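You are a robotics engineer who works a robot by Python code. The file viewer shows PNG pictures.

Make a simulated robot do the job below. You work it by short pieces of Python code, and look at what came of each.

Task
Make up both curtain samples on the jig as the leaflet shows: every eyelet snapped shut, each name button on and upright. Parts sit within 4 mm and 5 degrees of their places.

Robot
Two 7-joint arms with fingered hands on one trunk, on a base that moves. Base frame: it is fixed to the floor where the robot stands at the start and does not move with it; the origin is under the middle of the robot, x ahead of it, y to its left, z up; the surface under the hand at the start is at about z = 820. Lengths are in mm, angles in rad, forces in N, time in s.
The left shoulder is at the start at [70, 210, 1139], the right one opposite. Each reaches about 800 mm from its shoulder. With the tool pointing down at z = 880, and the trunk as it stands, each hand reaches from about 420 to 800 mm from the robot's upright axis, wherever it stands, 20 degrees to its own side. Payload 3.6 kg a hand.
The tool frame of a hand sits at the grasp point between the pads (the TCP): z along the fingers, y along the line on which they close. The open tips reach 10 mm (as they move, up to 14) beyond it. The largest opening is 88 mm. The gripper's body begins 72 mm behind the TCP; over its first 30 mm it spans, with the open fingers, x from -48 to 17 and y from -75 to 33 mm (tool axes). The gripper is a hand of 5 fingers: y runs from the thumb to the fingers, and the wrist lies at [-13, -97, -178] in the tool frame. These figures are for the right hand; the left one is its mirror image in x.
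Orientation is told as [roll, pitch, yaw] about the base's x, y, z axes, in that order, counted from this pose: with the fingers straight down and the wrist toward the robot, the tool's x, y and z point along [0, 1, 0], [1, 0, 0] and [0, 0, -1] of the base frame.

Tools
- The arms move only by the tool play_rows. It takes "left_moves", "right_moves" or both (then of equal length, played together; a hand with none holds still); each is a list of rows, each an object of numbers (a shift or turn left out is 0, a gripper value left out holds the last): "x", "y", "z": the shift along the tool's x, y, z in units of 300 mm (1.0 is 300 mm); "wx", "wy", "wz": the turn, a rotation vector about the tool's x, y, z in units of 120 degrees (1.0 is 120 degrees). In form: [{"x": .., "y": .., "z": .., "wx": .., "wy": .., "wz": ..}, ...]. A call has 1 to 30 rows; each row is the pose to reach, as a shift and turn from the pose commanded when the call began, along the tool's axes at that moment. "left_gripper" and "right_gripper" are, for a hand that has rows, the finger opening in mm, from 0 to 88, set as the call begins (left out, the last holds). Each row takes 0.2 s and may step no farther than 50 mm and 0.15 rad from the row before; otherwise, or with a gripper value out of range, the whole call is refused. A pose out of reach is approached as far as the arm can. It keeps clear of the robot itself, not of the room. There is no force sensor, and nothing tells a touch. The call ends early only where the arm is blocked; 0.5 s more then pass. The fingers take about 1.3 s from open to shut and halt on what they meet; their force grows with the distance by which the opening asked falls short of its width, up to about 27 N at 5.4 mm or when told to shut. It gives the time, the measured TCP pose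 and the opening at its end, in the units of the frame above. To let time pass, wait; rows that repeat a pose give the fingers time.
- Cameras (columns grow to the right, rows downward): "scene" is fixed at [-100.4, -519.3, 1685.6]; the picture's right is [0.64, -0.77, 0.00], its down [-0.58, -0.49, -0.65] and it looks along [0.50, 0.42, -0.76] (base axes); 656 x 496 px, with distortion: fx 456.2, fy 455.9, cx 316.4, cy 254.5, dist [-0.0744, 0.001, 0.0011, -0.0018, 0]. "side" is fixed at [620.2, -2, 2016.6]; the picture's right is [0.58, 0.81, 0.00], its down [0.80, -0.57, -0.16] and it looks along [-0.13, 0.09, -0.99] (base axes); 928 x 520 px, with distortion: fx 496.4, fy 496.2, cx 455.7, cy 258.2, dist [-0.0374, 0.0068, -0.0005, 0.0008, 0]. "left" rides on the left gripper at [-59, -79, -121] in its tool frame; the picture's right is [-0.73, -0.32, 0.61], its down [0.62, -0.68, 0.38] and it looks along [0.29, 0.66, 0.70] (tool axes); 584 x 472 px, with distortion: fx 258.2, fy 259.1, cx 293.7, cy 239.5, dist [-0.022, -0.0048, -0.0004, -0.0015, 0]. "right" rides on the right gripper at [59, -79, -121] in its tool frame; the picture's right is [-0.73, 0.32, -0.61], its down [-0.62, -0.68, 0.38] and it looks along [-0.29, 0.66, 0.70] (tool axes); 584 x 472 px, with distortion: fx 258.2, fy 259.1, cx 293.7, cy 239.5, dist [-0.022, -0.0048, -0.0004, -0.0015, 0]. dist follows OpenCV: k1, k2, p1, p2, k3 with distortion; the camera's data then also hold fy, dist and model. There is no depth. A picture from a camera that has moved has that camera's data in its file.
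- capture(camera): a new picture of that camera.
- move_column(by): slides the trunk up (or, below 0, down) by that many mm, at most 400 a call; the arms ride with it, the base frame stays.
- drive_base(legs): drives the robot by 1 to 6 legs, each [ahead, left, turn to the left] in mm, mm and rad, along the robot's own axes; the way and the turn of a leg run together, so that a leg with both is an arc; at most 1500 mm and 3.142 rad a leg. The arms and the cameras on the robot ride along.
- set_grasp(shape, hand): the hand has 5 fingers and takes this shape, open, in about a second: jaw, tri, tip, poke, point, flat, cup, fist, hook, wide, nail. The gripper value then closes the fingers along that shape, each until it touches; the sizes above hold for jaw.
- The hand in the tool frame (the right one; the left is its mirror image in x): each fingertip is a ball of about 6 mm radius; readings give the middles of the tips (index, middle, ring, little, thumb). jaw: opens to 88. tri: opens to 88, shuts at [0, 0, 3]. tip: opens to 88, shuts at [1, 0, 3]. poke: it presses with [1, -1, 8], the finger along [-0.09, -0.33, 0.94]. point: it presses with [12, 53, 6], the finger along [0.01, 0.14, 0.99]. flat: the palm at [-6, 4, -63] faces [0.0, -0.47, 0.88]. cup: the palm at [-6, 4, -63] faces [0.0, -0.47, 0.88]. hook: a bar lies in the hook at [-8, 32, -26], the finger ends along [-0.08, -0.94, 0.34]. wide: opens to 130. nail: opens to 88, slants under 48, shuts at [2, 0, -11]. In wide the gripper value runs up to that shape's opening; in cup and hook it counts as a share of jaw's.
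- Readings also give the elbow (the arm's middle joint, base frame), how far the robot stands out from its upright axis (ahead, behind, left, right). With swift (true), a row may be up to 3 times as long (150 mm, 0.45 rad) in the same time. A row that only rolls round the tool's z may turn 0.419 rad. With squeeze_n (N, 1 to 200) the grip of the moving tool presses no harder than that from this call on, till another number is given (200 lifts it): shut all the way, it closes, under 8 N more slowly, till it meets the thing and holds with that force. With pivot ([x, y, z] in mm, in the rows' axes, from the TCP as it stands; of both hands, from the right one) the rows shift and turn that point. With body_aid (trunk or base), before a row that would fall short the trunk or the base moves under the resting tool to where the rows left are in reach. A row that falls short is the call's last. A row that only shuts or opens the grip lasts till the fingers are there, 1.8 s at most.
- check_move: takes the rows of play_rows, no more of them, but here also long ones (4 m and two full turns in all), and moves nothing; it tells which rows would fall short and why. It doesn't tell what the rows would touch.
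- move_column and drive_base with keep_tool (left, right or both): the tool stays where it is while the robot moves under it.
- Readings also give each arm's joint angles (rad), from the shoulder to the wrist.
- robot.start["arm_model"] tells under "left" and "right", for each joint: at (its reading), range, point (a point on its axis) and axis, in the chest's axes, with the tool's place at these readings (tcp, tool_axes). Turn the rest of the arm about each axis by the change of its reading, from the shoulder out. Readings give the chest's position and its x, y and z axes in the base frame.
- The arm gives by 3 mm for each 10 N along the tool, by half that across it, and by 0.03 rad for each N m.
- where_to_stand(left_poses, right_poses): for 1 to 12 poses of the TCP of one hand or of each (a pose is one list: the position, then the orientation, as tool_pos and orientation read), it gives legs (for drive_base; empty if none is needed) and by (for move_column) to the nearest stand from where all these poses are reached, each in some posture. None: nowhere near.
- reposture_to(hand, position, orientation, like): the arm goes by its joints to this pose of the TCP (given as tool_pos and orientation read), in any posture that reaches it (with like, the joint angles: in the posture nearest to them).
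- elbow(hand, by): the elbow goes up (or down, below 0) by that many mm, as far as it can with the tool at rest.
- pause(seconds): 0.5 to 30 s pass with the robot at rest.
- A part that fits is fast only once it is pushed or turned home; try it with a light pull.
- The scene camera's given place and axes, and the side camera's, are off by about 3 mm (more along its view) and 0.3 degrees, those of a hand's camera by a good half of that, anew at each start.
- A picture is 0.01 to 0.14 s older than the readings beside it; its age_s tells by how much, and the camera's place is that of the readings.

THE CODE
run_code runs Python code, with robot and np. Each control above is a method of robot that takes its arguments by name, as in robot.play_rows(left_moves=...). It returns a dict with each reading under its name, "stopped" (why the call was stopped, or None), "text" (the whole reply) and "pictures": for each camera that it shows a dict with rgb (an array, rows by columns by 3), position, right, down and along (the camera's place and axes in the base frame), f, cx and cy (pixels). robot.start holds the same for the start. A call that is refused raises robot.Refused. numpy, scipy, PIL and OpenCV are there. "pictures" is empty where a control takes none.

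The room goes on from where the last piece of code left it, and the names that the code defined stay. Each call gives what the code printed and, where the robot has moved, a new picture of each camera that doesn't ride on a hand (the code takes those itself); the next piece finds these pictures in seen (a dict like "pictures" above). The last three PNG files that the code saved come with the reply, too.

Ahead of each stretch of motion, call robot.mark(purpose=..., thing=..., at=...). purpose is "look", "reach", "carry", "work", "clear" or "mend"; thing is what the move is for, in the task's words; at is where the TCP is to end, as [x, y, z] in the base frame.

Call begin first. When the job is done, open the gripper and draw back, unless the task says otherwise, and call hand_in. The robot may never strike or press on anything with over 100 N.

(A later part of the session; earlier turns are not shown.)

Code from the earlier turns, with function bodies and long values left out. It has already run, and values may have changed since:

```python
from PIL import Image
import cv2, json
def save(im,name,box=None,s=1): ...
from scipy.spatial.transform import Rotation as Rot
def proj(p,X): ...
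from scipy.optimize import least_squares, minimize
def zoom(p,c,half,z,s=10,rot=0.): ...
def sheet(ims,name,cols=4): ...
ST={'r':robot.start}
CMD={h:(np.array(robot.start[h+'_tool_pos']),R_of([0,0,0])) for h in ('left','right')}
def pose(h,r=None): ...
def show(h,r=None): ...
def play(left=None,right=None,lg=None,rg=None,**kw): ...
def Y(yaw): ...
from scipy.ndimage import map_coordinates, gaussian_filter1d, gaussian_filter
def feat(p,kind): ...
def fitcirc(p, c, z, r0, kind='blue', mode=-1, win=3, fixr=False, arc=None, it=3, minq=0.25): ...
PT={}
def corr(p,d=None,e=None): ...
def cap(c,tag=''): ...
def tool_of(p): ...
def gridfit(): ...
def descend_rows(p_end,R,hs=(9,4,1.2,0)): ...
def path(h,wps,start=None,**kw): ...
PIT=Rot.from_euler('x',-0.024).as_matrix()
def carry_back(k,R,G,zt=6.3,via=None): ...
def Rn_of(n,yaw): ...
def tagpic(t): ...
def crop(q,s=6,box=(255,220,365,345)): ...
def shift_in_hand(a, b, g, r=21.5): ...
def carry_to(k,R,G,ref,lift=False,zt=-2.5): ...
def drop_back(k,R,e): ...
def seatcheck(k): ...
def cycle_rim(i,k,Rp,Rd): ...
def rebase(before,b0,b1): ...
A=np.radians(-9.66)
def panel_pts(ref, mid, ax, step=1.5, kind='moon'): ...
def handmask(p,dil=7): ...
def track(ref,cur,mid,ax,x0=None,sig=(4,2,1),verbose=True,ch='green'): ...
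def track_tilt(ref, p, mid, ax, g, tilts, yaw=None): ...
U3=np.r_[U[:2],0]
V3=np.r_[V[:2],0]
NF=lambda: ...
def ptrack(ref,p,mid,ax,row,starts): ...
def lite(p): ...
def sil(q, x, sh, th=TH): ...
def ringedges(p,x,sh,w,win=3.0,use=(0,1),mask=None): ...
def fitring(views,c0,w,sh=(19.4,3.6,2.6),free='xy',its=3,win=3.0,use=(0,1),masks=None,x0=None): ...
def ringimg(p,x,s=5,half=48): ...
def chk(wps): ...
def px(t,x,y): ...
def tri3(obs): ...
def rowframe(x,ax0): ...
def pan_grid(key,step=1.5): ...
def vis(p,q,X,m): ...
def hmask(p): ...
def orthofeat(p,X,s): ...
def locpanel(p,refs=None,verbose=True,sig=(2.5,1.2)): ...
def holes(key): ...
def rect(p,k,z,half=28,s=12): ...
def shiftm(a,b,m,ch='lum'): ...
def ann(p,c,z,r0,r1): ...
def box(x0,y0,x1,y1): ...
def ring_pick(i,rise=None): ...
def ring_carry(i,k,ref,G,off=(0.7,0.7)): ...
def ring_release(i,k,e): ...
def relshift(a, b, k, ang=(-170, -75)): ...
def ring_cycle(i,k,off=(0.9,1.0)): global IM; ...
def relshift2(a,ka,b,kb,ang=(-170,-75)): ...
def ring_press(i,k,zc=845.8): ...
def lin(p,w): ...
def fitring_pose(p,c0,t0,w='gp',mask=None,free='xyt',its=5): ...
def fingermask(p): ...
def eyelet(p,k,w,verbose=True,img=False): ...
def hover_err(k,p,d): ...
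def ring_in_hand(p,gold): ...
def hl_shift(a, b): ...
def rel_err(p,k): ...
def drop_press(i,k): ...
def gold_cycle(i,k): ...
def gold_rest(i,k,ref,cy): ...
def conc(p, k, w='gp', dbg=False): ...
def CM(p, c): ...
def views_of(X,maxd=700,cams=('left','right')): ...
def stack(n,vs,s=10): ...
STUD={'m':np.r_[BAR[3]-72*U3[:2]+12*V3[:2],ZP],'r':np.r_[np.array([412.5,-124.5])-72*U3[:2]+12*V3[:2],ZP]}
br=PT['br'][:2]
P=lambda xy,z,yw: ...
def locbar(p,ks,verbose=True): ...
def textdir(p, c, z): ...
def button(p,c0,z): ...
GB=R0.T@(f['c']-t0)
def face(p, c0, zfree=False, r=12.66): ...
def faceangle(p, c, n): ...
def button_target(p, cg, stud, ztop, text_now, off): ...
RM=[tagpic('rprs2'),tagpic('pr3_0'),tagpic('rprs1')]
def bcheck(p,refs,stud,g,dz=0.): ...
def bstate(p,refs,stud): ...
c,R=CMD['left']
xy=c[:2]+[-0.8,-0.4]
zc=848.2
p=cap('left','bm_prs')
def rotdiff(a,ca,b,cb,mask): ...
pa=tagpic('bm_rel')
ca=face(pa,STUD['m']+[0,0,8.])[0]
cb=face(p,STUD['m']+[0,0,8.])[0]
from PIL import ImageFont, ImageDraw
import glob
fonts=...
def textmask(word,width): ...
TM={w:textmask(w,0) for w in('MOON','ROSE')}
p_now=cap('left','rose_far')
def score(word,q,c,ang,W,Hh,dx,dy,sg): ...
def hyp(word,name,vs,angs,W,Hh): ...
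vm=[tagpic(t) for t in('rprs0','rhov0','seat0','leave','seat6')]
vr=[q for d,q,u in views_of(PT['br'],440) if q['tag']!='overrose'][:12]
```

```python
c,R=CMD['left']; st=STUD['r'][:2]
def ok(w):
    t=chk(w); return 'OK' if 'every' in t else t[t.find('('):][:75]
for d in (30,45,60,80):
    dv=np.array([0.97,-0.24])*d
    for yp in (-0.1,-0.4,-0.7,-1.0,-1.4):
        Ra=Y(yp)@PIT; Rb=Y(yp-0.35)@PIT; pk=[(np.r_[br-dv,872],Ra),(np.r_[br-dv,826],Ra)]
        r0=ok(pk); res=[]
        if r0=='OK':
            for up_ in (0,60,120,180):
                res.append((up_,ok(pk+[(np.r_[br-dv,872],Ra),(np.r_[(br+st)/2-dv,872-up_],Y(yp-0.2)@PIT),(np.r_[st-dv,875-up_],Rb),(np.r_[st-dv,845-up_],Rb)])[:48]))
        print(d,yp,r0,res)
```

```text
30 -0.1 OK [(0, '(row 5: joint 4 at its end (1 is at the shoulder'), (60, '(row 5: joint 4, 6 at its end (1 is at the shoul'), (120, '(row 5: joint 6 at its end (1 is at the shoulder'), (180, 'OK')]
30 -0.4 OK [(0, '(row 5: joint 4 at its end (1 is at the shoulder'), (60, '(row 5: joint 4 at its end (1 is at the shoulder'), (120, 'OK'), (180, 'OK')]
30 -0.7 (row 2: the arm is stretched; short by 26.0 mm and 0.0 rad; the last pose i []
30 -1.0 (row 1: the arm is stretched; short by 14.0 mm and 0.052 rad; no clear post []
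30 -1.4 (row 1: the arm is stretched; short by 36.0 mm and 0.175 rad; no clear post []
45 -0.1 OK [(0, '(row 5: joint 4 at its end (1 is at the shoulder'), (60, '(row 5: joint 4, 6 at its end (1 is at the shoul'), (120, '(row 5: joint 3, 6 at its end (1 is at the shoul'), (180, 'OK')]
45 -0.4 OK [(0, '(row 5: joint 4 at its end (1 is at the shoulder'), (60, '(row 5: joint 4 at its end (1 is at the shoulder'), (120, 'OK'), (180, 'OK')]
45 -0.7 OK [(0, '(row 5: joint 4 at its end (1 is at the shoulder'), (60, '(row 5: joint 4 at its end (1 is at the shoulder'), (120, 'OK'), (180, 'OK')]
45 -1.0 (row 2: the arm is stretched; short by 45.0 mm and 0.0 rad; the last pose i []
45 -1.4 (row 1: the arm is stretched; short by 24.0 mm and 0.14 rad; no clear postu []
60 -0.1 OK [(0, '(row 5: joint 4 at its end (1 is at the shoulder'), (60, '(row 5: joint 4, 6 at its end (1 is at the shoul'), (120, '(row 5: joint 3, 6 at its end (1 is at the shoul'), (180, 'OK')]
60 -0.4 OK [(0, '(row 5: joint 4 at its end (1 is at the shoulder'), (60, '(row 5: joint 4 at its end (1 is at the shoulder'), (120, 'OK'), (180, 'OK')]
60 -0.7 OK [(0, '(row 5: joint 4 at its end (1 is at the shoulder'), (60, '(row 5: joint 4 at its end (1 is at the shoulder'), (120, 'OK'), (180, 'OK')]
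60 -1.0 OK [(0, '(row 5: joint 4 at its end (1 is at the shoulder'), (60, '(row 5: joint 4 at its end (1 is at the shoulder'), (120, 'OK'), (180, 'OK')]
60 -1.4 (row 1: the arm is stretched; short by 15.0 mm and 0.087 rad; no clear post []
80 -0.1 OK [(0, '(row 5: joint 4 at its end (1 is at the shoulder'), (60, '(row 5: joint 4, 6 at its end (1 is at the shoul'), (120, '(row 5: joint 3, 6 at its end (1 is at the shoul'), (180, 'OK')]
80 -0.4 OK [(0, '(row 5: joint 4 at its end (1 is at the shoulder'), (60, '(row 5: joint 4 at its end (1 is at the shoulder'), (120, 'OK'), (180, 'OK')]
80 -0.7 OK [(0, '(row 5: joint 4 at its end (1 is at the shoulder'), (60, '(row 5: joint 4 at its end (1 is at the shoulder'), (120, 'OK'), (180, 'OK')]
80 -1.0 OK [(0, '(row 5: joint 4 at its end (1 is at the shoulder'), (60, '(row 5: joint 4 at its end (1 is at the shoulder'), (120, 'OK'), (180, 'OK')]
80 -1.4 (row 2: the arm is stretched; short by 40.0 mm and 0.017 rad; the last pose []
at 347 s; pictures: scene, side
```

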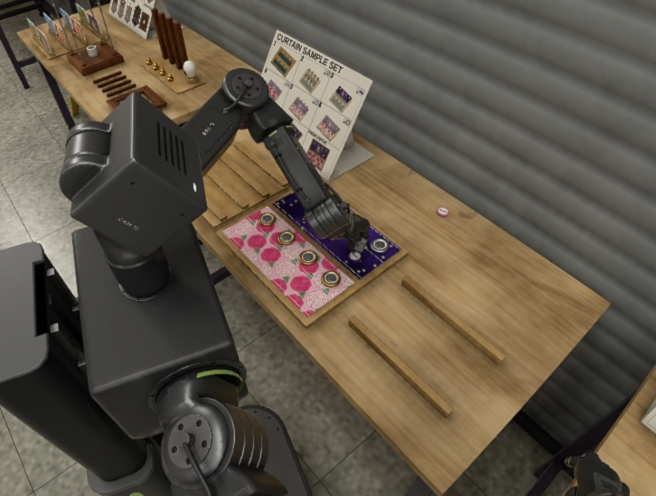

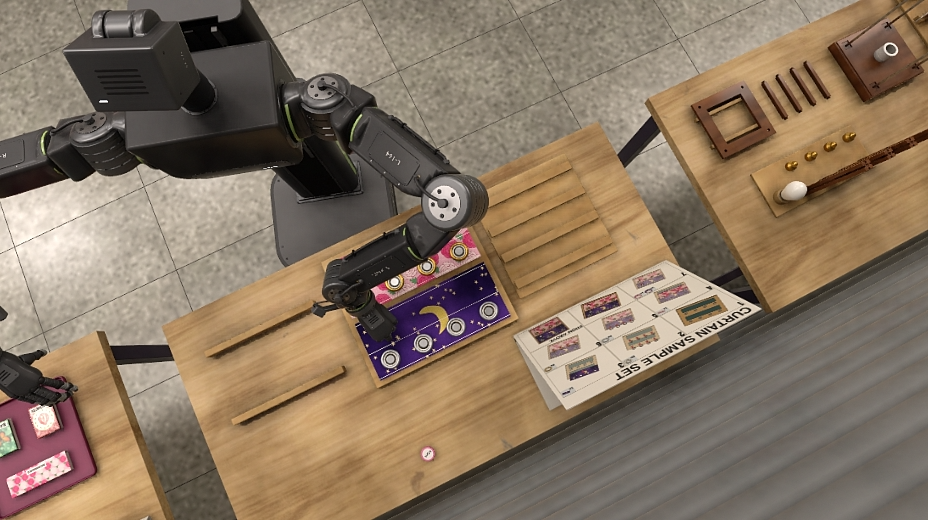

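```python
for d in (-50,-70,-90,-110):
    dv=np.array([0.97,-0.24])*d; yp=-0.45; Ra=Y(yp)@PIT; Rb=Y(yp-0.35)@PIT
    print(d,ok([(np.r_[br-np.array([0.97,-0.24])*45,872],Ra),(np.r_[st-dv,872],Rb),(np.r_[st-dv,845],Rb)]))
dv=np.array([0.97,-0.24])*45
for z in (826,822,815): print(z,ok([(np.r_[br-dv+[8,-2],872],Y(-0.45)@PIT),(np.r_[br-dv+[8,-2],z],Y(-0.45)@PIT)]))
sc=cap('scene','s_base'); im=(np.clip(sc['rgb']/255.,0,1)**0.55*255).astype(np.uint8); q=corr(sc)
for U0 in (300,):
    for z in (0,150,822):
        for v in np.arange(-560,560,20): cv2.circle(im,tuple(int(a) for a in proj(q,U0*U3+v*V3+[0,0,z])),1,(255,0,0),-1)
save(im,'a.png',(150,200,480,496),4)
```

```text
-50 OK
-70 OK
-90 OK
-110 OK
826 OK
822 OK
815 OK
at 347 s; pictures: scene, side, a.png
```

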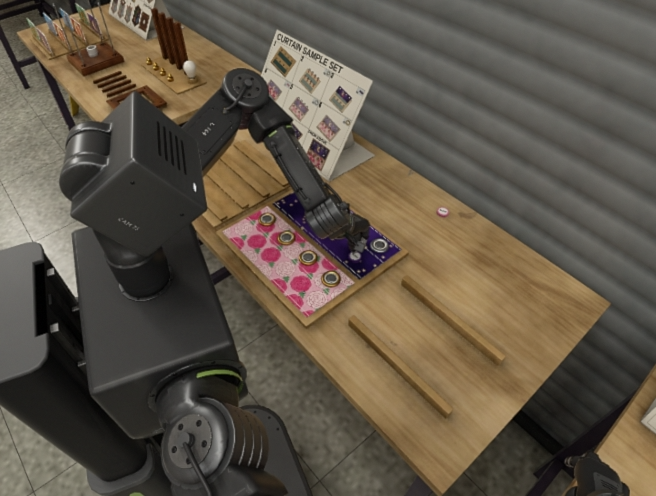

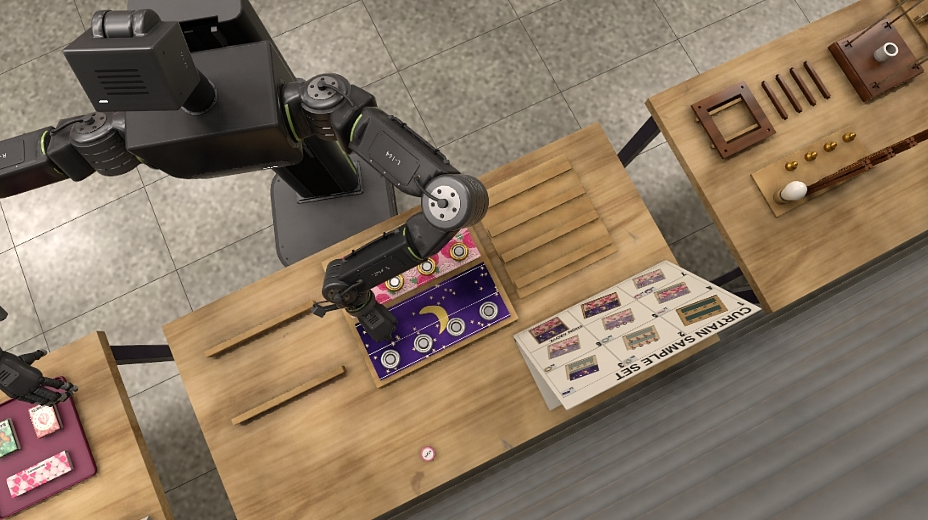

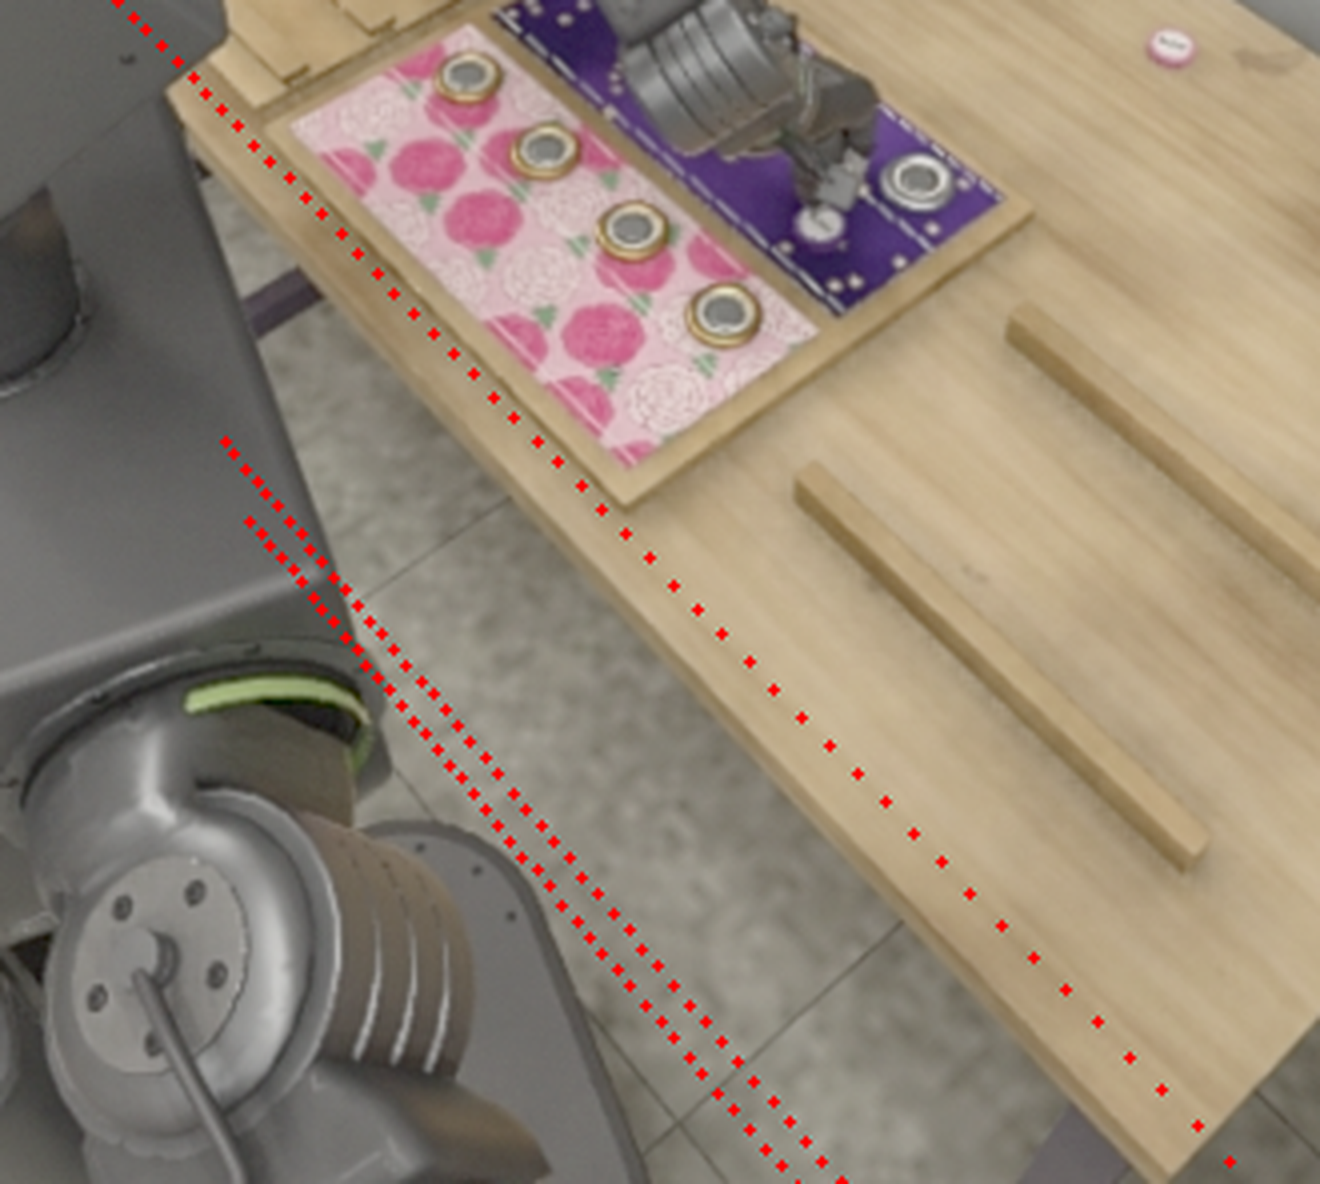

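```python
def drive(legs):
    b0=np.array(ST['r']['robot x, y, heading']); before=dict(CMD); r=robot.drive_base(legs=legs); ST['r']=r; b1=np.array(r['robot x, y, heading']); rebase(before,b0,b1)
    print('base',b1,'stop',r['stopped']); show('left'); return r
robot.mark(purpose='reach',thing='ROSE name button',at=[float(br[0]),float(br[1]),829.5])
drive([[45.,10.,0.]])
Ra=Y(-0.45)@PIT; c,R=CMD['left']; off=pose('left')[0]-c; print('off',off)
tg=np.r_[br+[0.6,0.6],850.]
ps=path('left',[(np.r_[tg[:2],870],Ra),(tg+[0,0,4],Ra)],v=45,w=0.135,blend=16)+[(tg,Ra)]
r=chk(ps+[(np.r_[tg[:2],826],Ra)]); print(r)
if 'every' in r:
    play(left=ps,lg=44,squeeze_n=30); show('left')
    p=cap('left','br_hov'); t,Rt=tool_of(p); c_,n_,m_=face(p,np.r_[br,830.4]); c2,n2,m2=face(p,np.r_[br,830.4],True)
    print(c_,n_,m_,'tool',Rt.T@(c_-t),'free',c2,Rt.T@(c2-t),'text',(faceangle(p,c_,n_)-np.degrees(A))%180)
    save(p['rgb'],'a.png',None,2); Image.fromarray(zoom(corr(p),c_,22,830.4,s=14,rot=A)).save('b.png')
```

```text
base [  25.7  -112.2    -0.46] stop None
left [546.2, -138.4, 877.5] [-0.002, -0.024, 0.044] grip 2.6 cmd [ 551.3 -133.2  878. ] q [1.85, 0.777, -2.258, 2.171, 0.798, -1.335, 2.112] t 349.1 stop None
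   tips [[-7.7, 6.4, 3.9], [6.7, 6.5, 3.2], [20.5, -6.4, -45.9], [30.8, -6.8, -52.6], [-0.6, -7.7, 2.8]] chest [25.6, -112.7, 1152.5]
off [-5.05 -5.2  -0.5 ]
every row is in reach
left [791.3, -210.9, 847.9] [0.003, -0.026, -0.45] grip 42.6 cmd [ 796.2 -204.1  850. ] q [1.492, 0.449, -1.974, 0.789, 1.485, -0.595, 0.546] t 351.3 stop None
   tips [[-8.2, 27.8, 4.0], [6.5, 27.9, 3.0], [20.5, -6.4, -45.9], [30.8, -6.8, -52.6], [-0.5, -28.6, 2.7]] chest [25.9, -112.7, 1154.2]
[ 795.96 -206.16  830.4 ] [ 0.02 -0.01  1.  ] 0.09539935647957609 tool [ 5.75  1.17 17.73] free [ 797.99 -205.86  827.67] [ 6.9   2.79 20.51] text 112.46000000000001
at 351 s; pictures: scene, side, a.png, b.png
```

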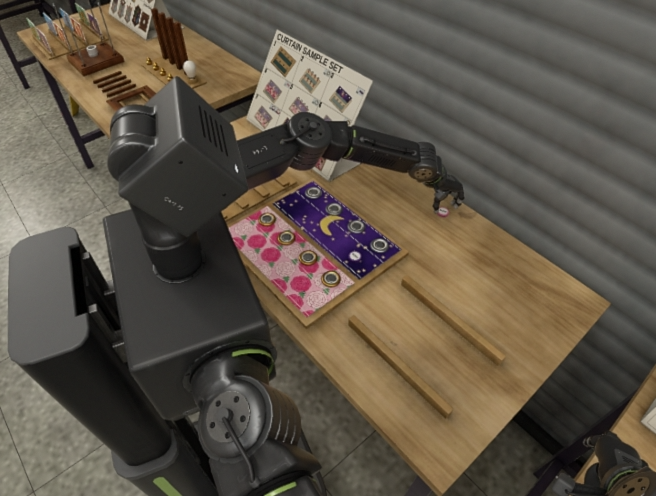

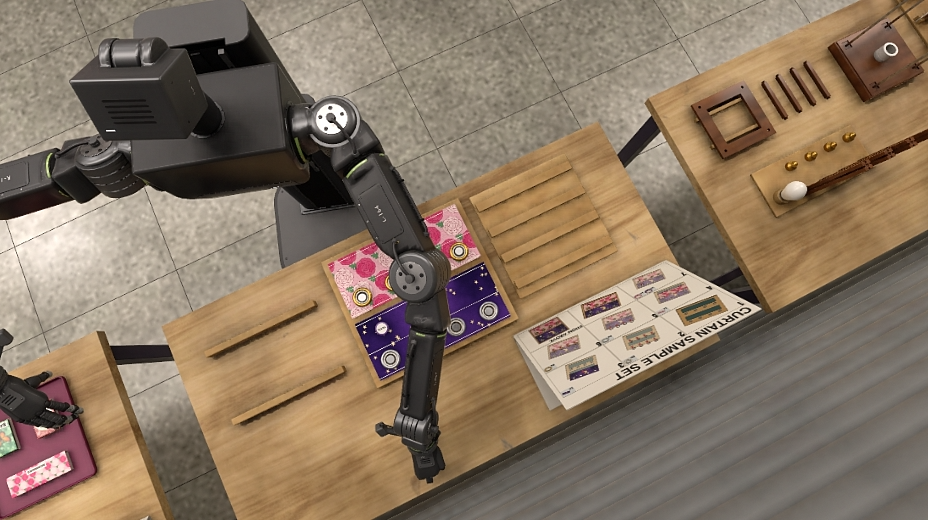

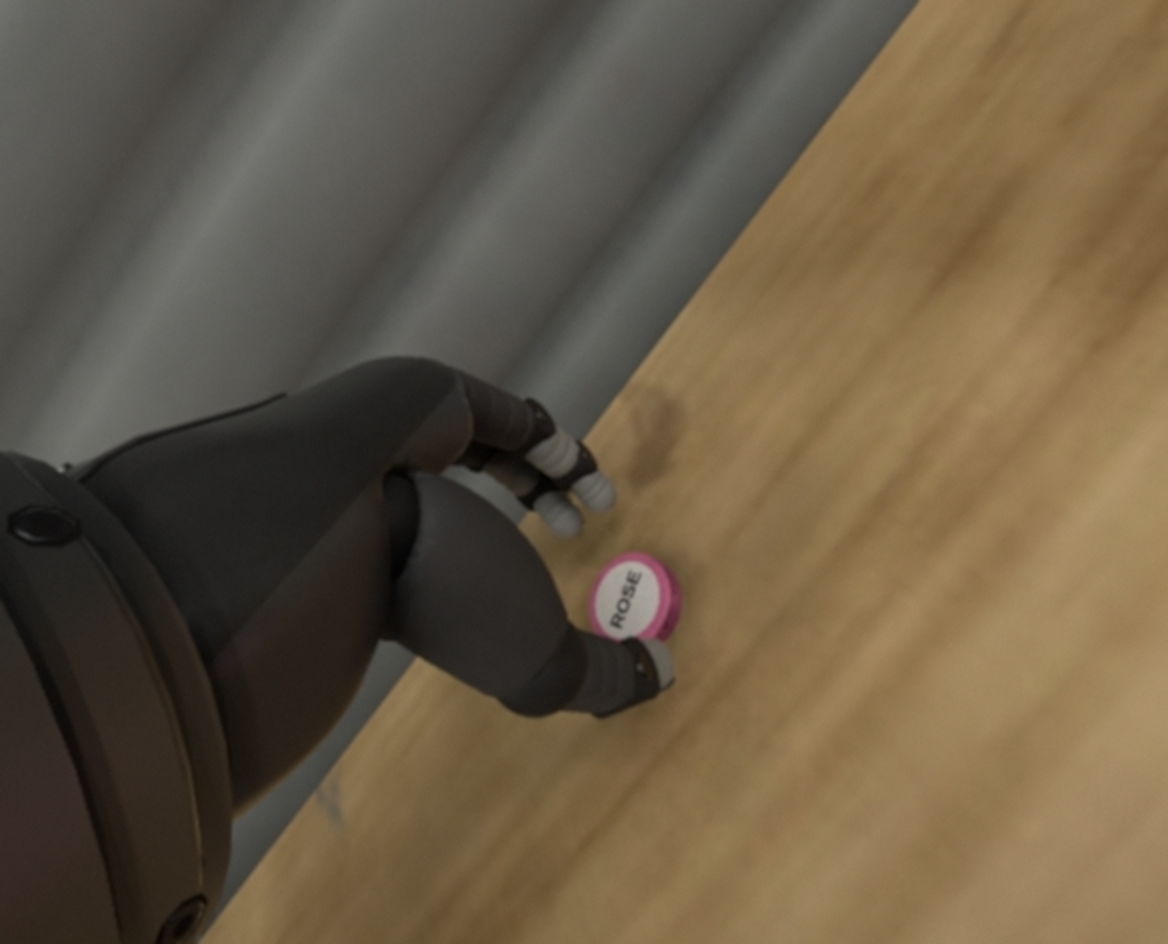

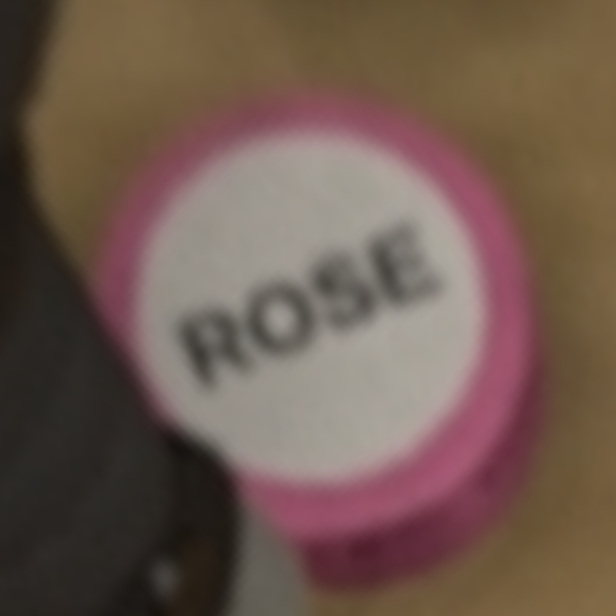

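```python
show('left')
p=cap('left','br_hov2')
t,Rt=tool_of(p); print(t)
c_,n_,m_=face(p,np.array([795.96,-206.16,830.4])); print(c_,n_,m_,Rt.T@(c_-t), faceangle(p,c_,n_)-np.degrees(A))
from PIL import Image
Image.fromarray(p['rgb']).resize((1168,944),Image.LANCZOS).save('/tmp/a.png')
```

```text
left [791.3, -210.9, 847.9] [0.003, -0.026, -0.45] grip 42.6 cmd [ 796.2 -204.1  850. ] q [1.492, 0.449, -1.974, 0.789, 1.485, -0.595, 0.546] t 351.3 stop None
   tips [[-8.2, 27.8, 4.0], [6.5, 27.9, 3.0], [20.5, -6.4, -45.9], [30.8, -6.8, -52.6], [-0.5, -28.6, 2.7]] chest [25.9, -112.7, 1154.2]
[ 791.99 -210.68  848.08]
[ 795.96 -206.19  830.4 ] [ 0.02 -0.01  1.  ] 0.0757505221377004 [ 5.73  1.18 17.73] 112.86
at 351 s; pictures: a.png
```

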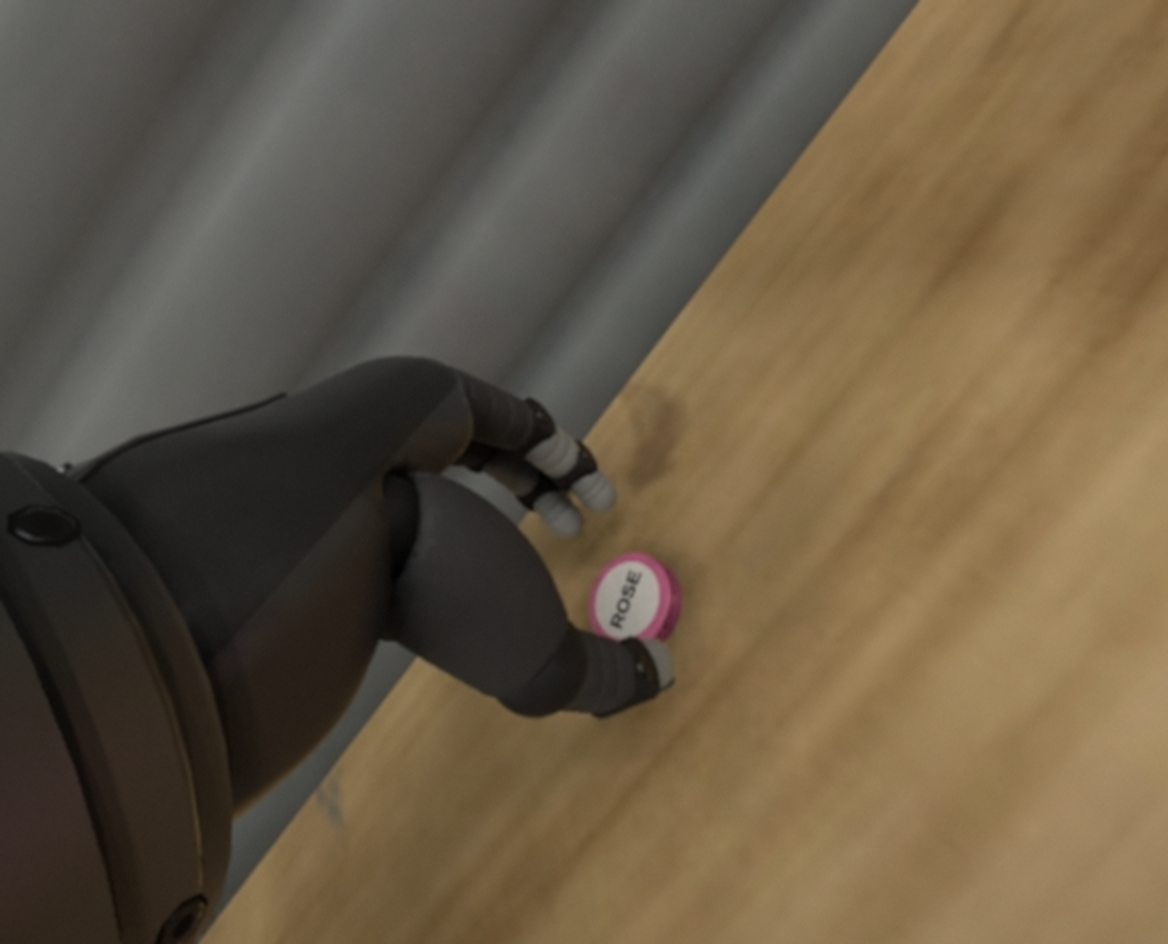

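```python
tg=np.array([796.22+3.9,-204.15+4.4,829.0])
Ra=CMD['left'][1]
rows=[(np.r_[CMD['left'][0][:2]+(tg[:2]-CMD['left'][0][:2])*0.75,846.5],Ra)]+descend_rows(tg,Ra,(12,6.5,2.6,0.7,0))
print(chk(rows))
robot.mark(purpose='reach',thing='ROSE name button',at=[796.0,-206.2,830.0])
r=play(left=rows); show('left')
p=cap('left','br_at'); t,Rt=tool_of(p)
c_,n_,m_=face(p,np.array([795.96,-206.16,830.4])); print(t,c_,n_,m_,Rt.T@(c_-t), faceangle(p,c_,n_)-np.degrees(A))
sheet([crop(tagpic('bm_at')),crop(p)],'/tmp/a.png',2)
```

```text
every row is in reach
left [794.5, -206.1, 829.9] [0.001, -0.024, -0.45] grip 43.0 cmd [ 800.1 -199.8  829. ] q [1.435, 0.421, -1.941, 0.7, 1.517, -0.572, 0.471] t 352.9 stop None
   tips [[-8.2, 27.8, 4.0], [6.5, 27.9, 3.0], [20.5, -6.4, -45.9], [30.8, -6.8, -52.6], [-0.5, -28.6, 2.7]] chest [25.8, -113.1, 1153.8]
[ 794.99 -205.7   829.99] [ 795.61 -205.7   830.4 ] [ 0.02 -0.    1.  ] 0.08840258751348973 [ 0.27  0.57 -0.39] 112.46000000000001
at 353 s; pictures: scene, side, a.png
```

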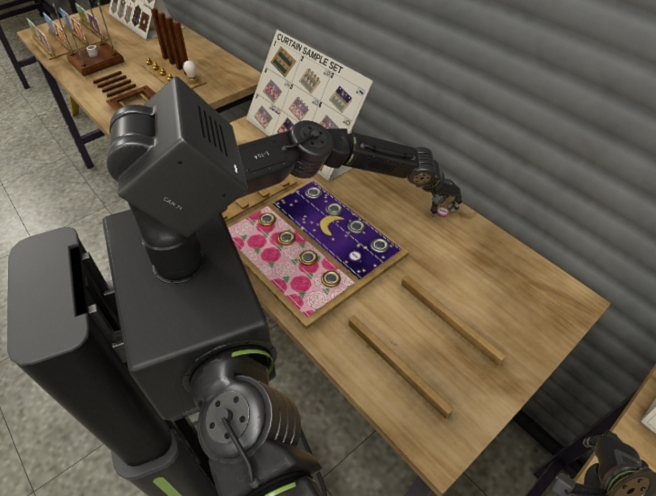

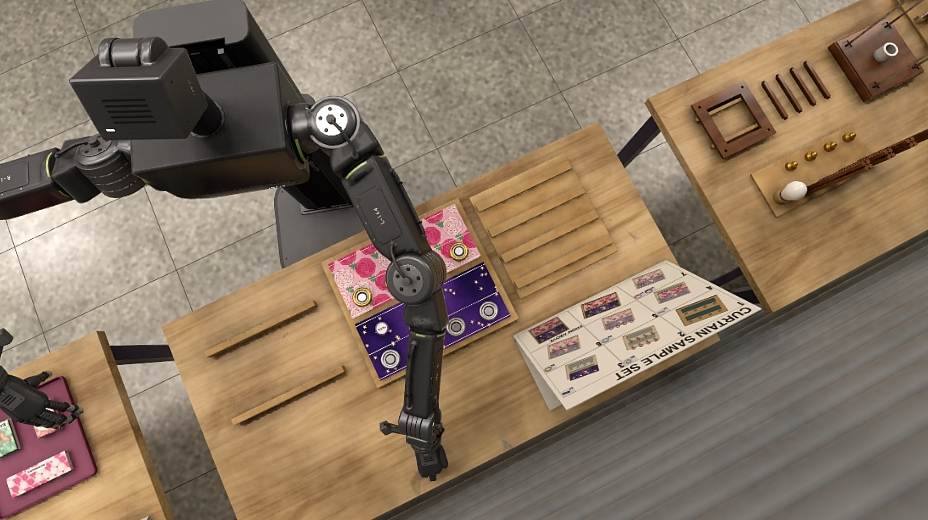

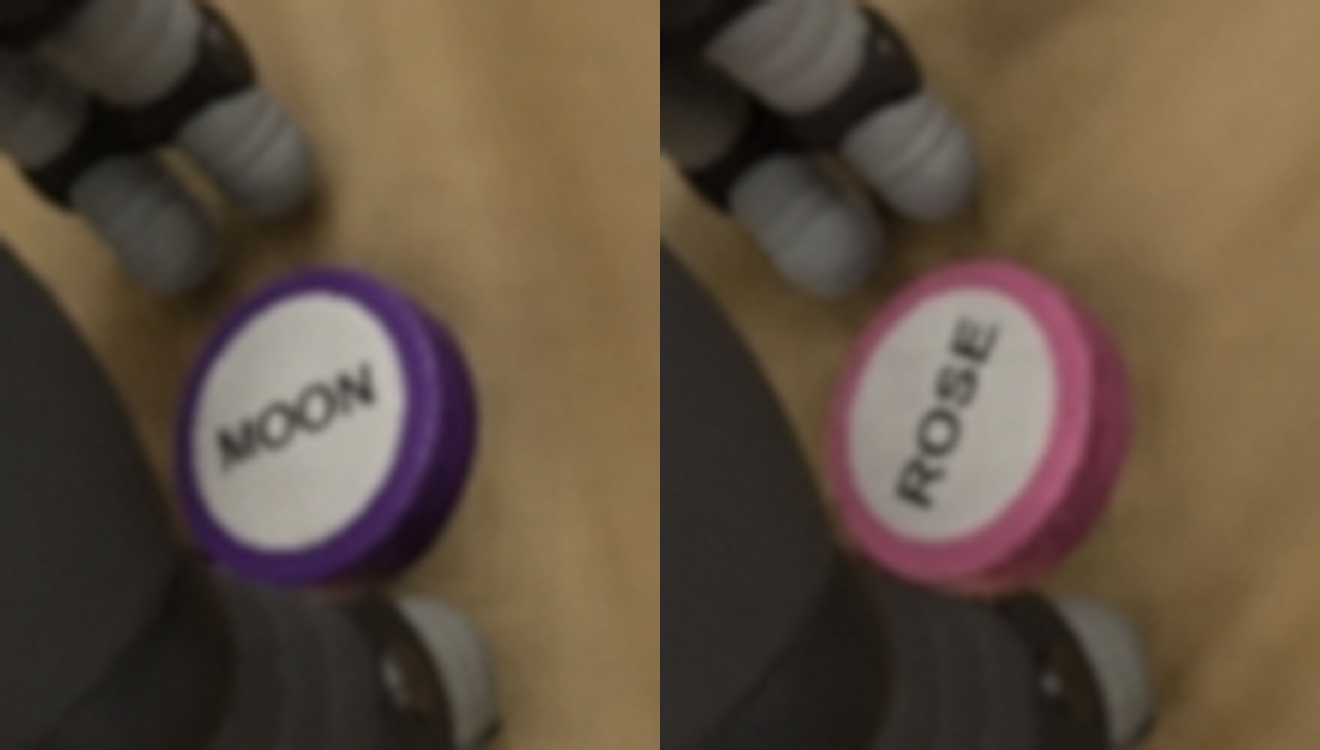

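```python
c=CMD['left'][0].copy()
robot.mark(purpose='reach',thing='ROSE name button',at=[795.0,-205.7,830.3])
r=play(left=[(np.r_[c[:2],829.4],Ra)],lg=25.5,squeeze_n=3); show('left')
p=cap('left','br_grip'); t,Rt=tool_of(p)
c_,n_,m_=face(p,np.r_[(t+Rt@GB)[:2],830.4]); print(t,c_,n_,m_,Rt.T@(c_-t), faceangle(p,c_,n_)-np.degrees(A))
sheet([crop(tagpic('bm_grip')),crop(p)],'/tmp/a.png',2)
```

```text
left [794.5, -206.2, 829.9] [0.001, -0.022, -0.45] grip 25.9 cmd [ 800.1 -199.8  829.4] q [1.435, 0.419, -1.939, 0.696, 1.518, -0.574, 0.466] t 354.5 stop None
   tips [[-7.5, 15.6, 3.3], [6.4, 16.8, 2.3], [21.8, -5.2, -50.9], [29.0, -5.9, -55.9], [-0.2, -24.2, 2.5]] chest [25.7, -113.0, 1153.7]
[ 794.96 -205.76  830.03] [ 792.87 -204.32  830.4 ] [0.01 0.01 1.  ] 0.060726111919311876 [ 0.39 -2.5  -0.42] 113.46000000000002
at 355 s; pictures: scene, side, a.png
```

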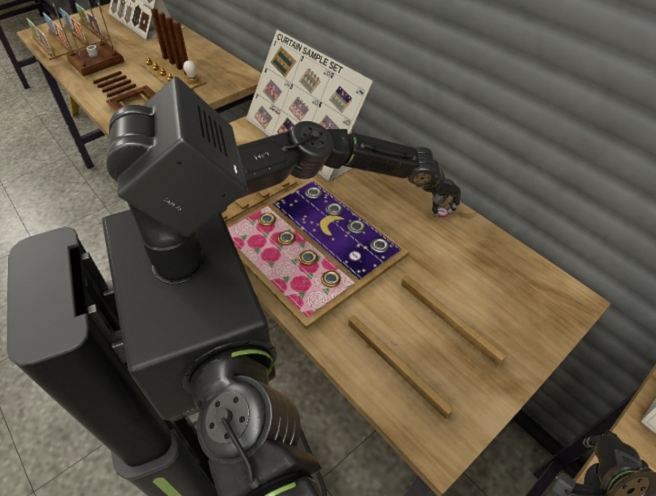

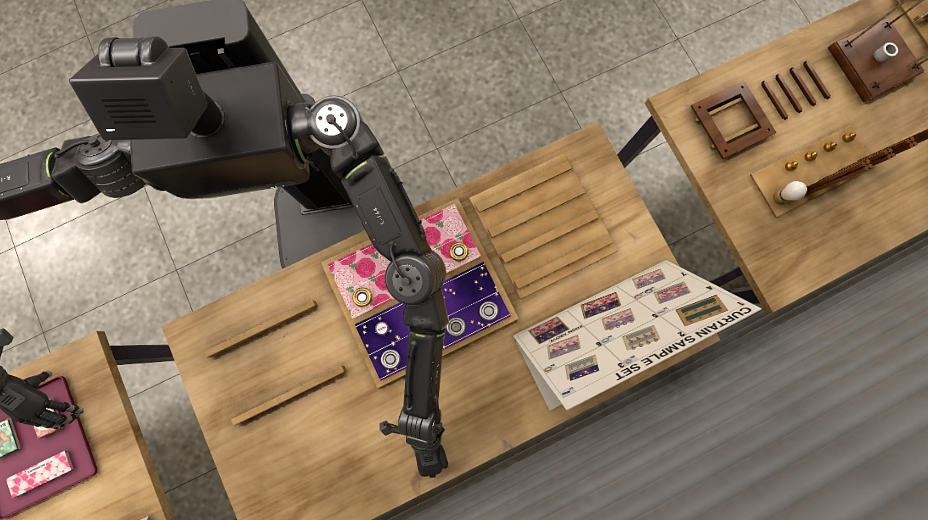

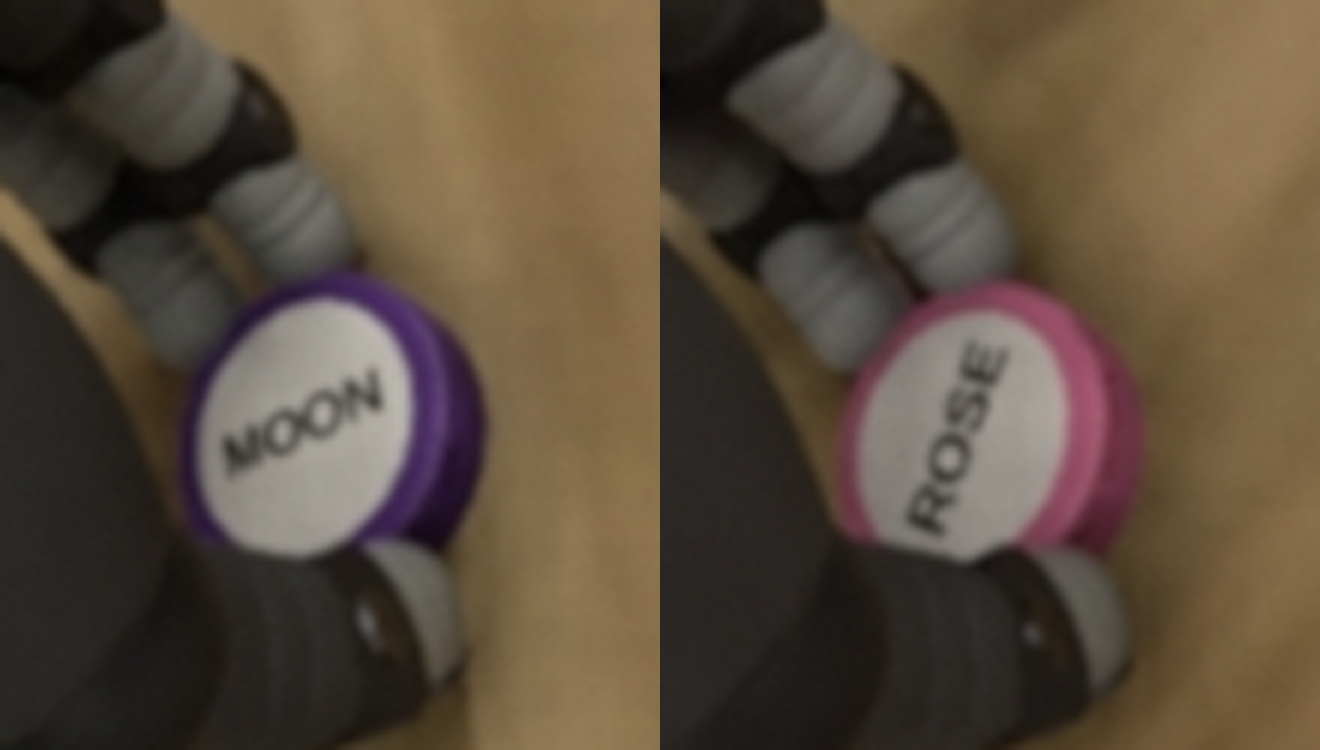

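```python
robot.mark(purpose='carry',thing='ROSE name button',at=[795.0,-205.7,839.0])
c=CMD['left'][0].copy()
r=play(left=[(np.r_[c[:2],z],Ra) for z in (830.6,832.6,835.6,838.6,840.2)]); show('left')
p=cap('left','br_lift'); t,Rt=tool_of(p)
GR=np.array([0.39,-2.5,-0.35])
cg=face(p,t+Rt@GR); c_,n_,m_=cg; print(t,c_,n_,m_,Rt.T@(c_-t), faceangle(p,c_,n_)-np.degrees(A))
c2,n2,m2=face(p,t+Rt@GR,True); print('free',Rt.T@(c2-t),n2,m2)
sheet([crop(tagpic('br_grip')),crop(p)],'/tmp/a.png',2)
```

```text
left [794.0, -205.9, 841.6] [0.001, -0.024, -0.45] grip 25.0 cmd [ 800.1 -199.8  840.2] q [1.461, 0.44, -1.946, 0.747, 1.492, -0.585, 0.504] t 357.0 stop None
   tips [[-7.5, 15.6, 3.3], [6.4, 16.8, 2.3], [21.5, -4.7, -49.6], [30.8, -7.2, -54.8], [-0.3, -23.1, 2.7]] chest [26.9, -112.2, 1154.2]
[ 794.13 -205.97  840.82] [ 792.27 -204.56  841.11] [0.01 0.01 1.  ] 0.06868789021138255 [ 0.46 -2.27 -0.34] 113.06
free [ 1.63 -0.43  2.36] [-0.02 -0.    1.  ] 0.05445981057300919
at 357 s; pictures: scene, side, a.png
```

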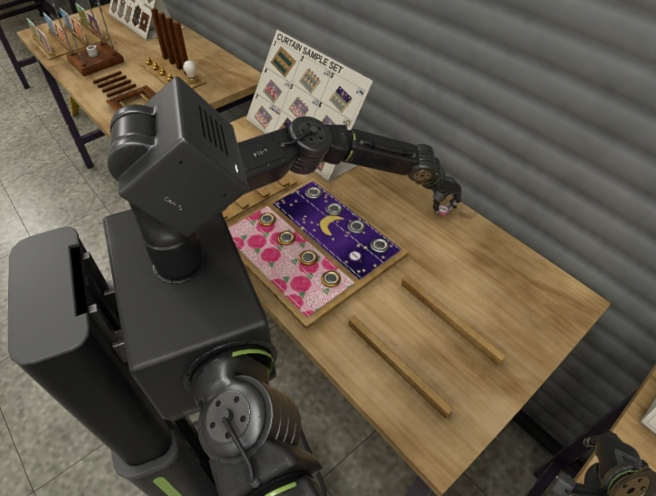

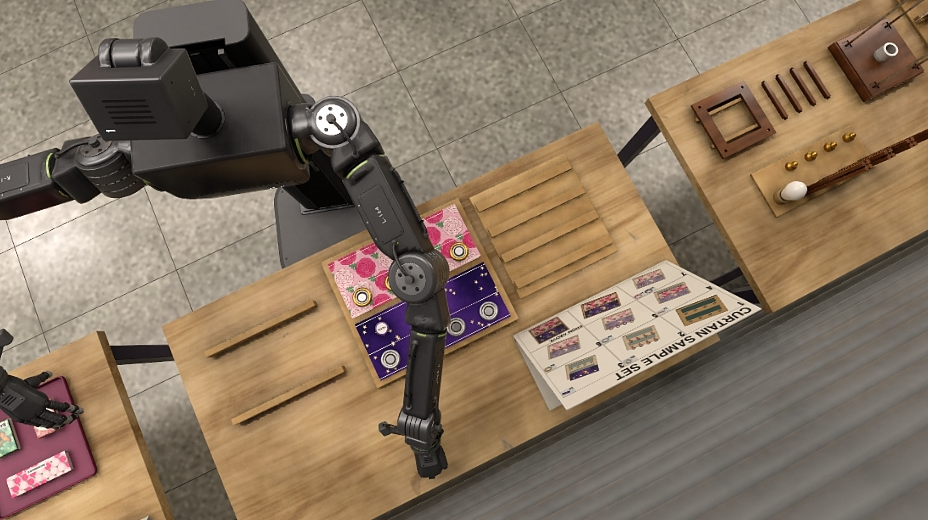

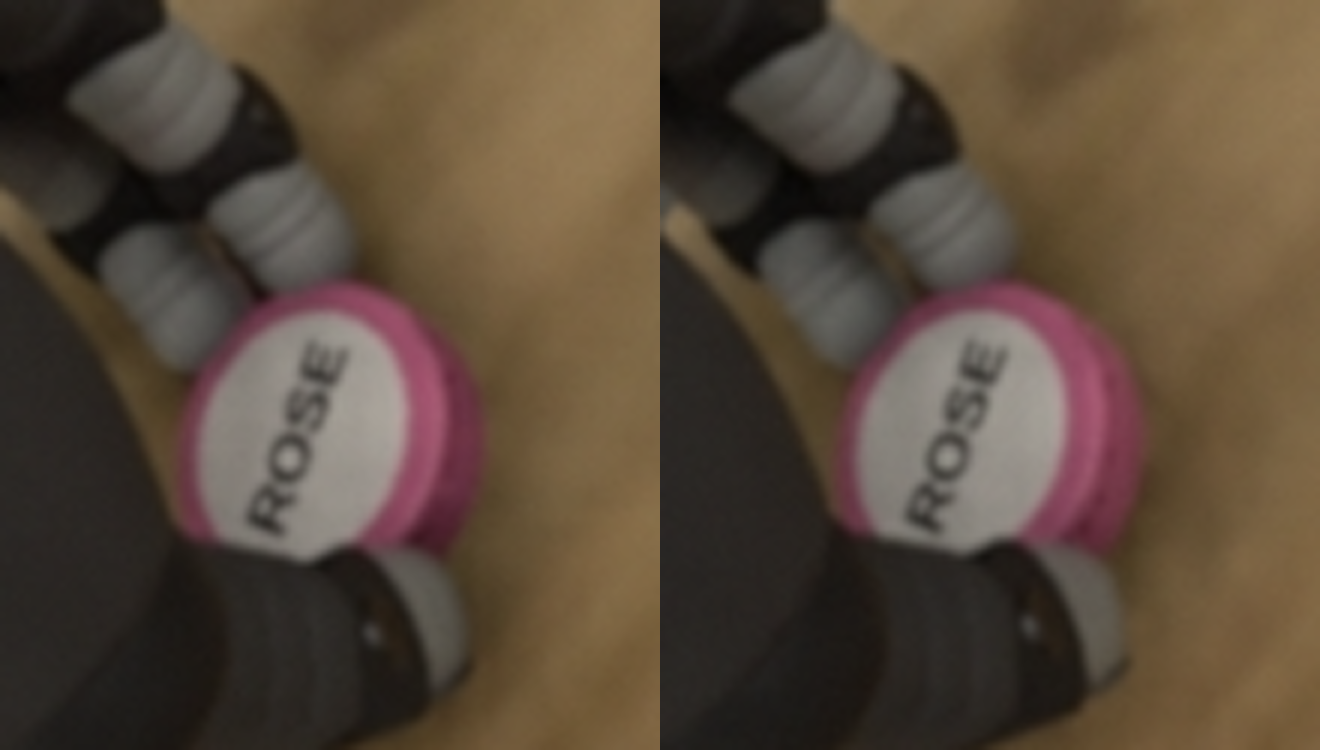

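```python
c=CMD['left'][0].copy()
ps=path('left',[(np.r_[c[:2]+[-3,0.7],858],Ra),(np.r_[c[:2]+[-45,11],870],Ra)],v=20,blend=14)
print(len(ps),chk(ps))
robot.mark(purpose='carry',thing='ROSE name button',at=[343.9,-100.3,850.0])
r=play(left=ps); show('left')
off0=pose('left')[0]-CMD['left'][0]; print('true-cmd',off0)
r=drive([[-107,-24,0]])
print('true-cmd',pose('left')[0]-CMD['left'][0])
p=cap('left','br_drv'); t,Rt=tool_of(p)
cg=face(p,t+Rt@GR); c_,n_,m_=cg; print(t,c_,n_,m_,Rt.T@(c_-t), faceangle(p,c_,n_)-np.degrees(A))
print('rot err',Rot.from_matrix(Rt@CMD['left'][1].T).as_rotvec())
sheet([crop(tagpic('br_lift')),crop(p)],'/tmp/a.png',2)
```

```text
5 every row is in reach
left [747.8, -194.7, 871.4] [0.002, -0.027, -0.449] grip 26.9 cmd [ 755.1 -188.8  870. ] q [1.646, 0.62, -2.084, 1.211, 1.239, -0.634, 0.908] t 358.6 stop None
   tips [[-7.7, 16.1, 3.3], [6.4, 16.8, 2.3], [20.8, -5.3, -49.6], [30.8, -7.2, -54.8], [0.0, -23.1, 2.4]] chest [26.8, -113.5, 1152.7]
true-cmd [-7.32 -5.95  1.4 ]
base [-82.8  -83.6   -0.46] stop None
left [642.8, -169.1, 871.1] [0.0, -0.023, -0.449] grip 26.9 cmd [ 646.5 -161.6  870. ] q [1.644, 0.62, -2.084, 1.21, 1.244, -0.634, 0.904] t 360.5 stop None
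   tips [[-7.7, 16.1, 3.3], [6.4, 16.8, 2.3], [20.8, -5.3, -49.6], [30.8, -7.2, -54.8], [0.0, -23.1, 2.4]] chest [-80.0, -86.5, 1153.1]
true-cmd [-3.67 -7.49  1.1 ]
[ 641.96 -168.89  870.88] [ 640.64 -167.26  871.18] [0.02 0.01 1.  ] 0.06587578040580588 [ 0.9  -1.9  -0.34] 113.06
rot err [0. 0. 0.]
at 360 s; pictures: scene, side, a.png
```

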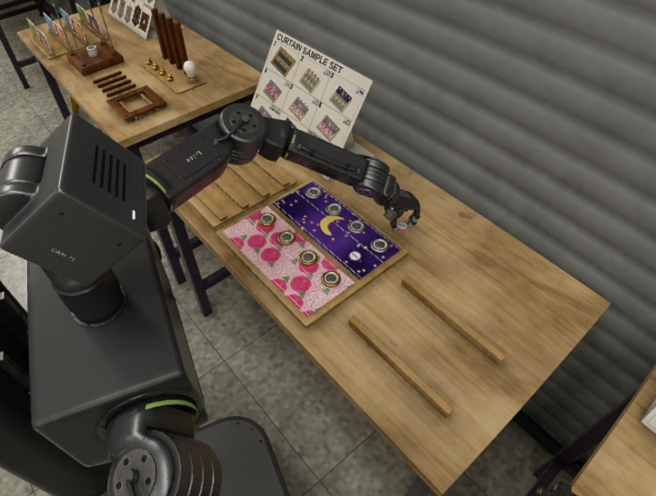

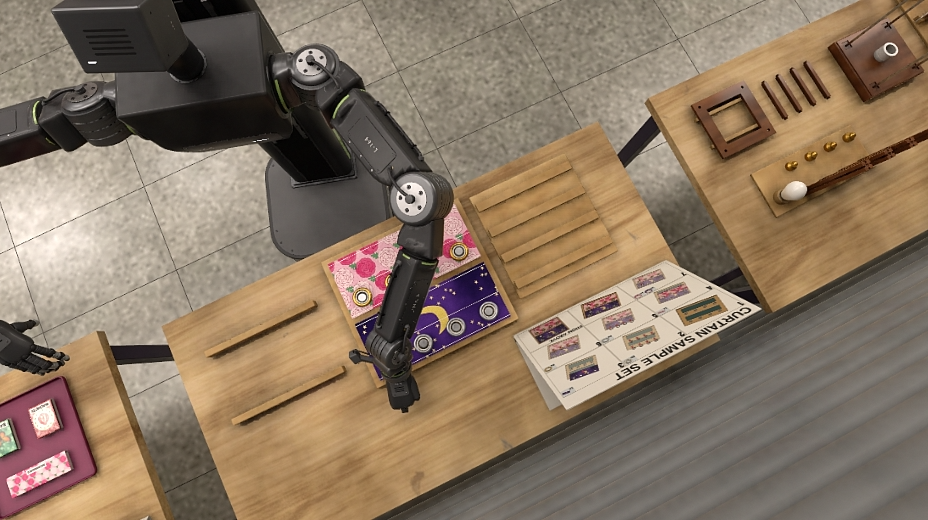

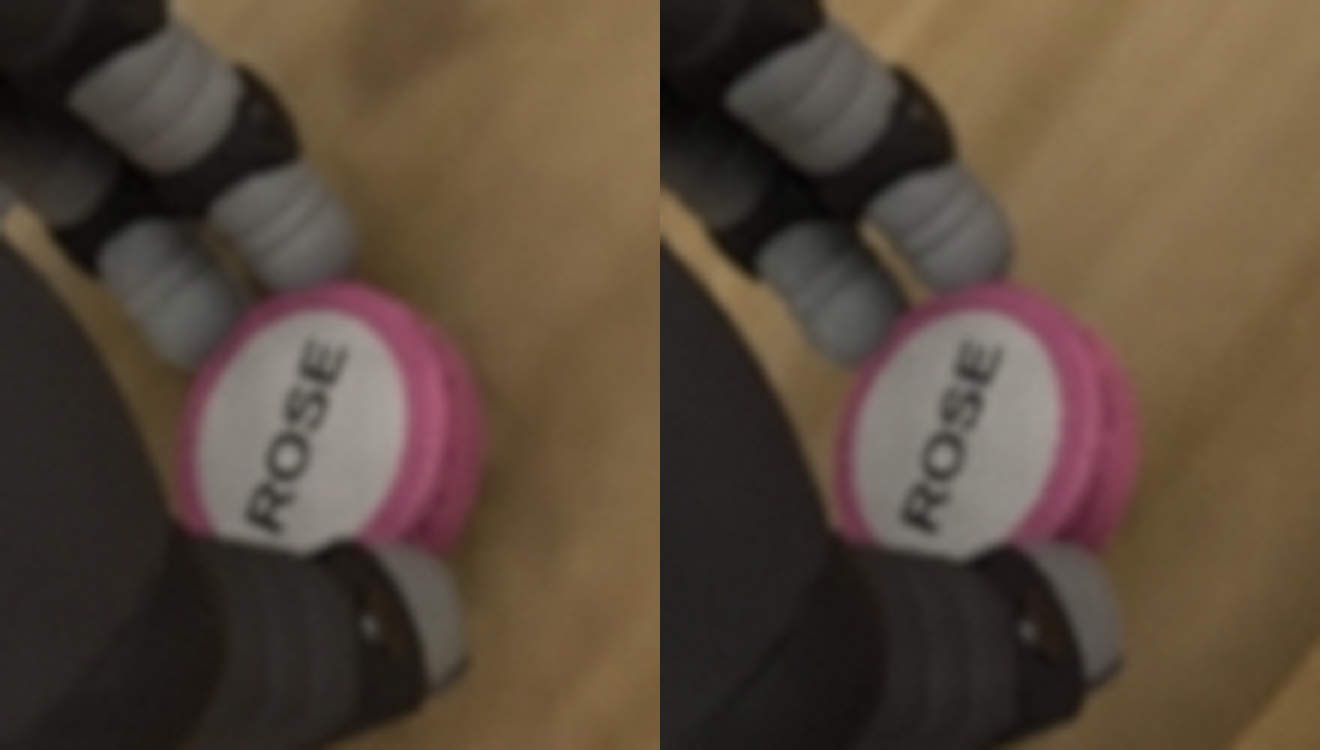

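```python
off=CMD['left'][0][:2]-(pose('left')[0][:2]+t[:2])/2; print(off)
cg0=(c_,np.array([0.,0,1]),m_)
hv,Rb,turn=button_target(p,cg0,STUD['r'],856.3,293.06,off); print(hv,np.degrees(turn))
c=CMD['left'][0].copy()
ps=path('left',[(np.r_[hv[:2],868.5],Rb),(hv,Rb)],v=36,blend=10)
print(len(ps),chk(ps)); print(np.round([q[0] for q in ps],1))
```

```text
[4.09 7.39]
[348.6  -94.93 856.01] -23.060000000000002
11 every row is in reach
[[ 633.1 -158.6  869.9]
 [ 606.3 -152.6  869.8]
 [ 572.9 -145.1  869.6]
 [ 539.4 -137.6  869.5]
 [ 505.9 -130.1  869.3]
 [ 472.5 -122.7  869.1]
 [ 439.  -115.2  869. ]
 [ 405.5 -107.7  868.8]
 [ 372.1 -100.2  868.6]
 [ 350.1  -95.3  867.1]
 [ 348.6  -94.9  856. ]]
at 360 s; pictures: scene, side
```

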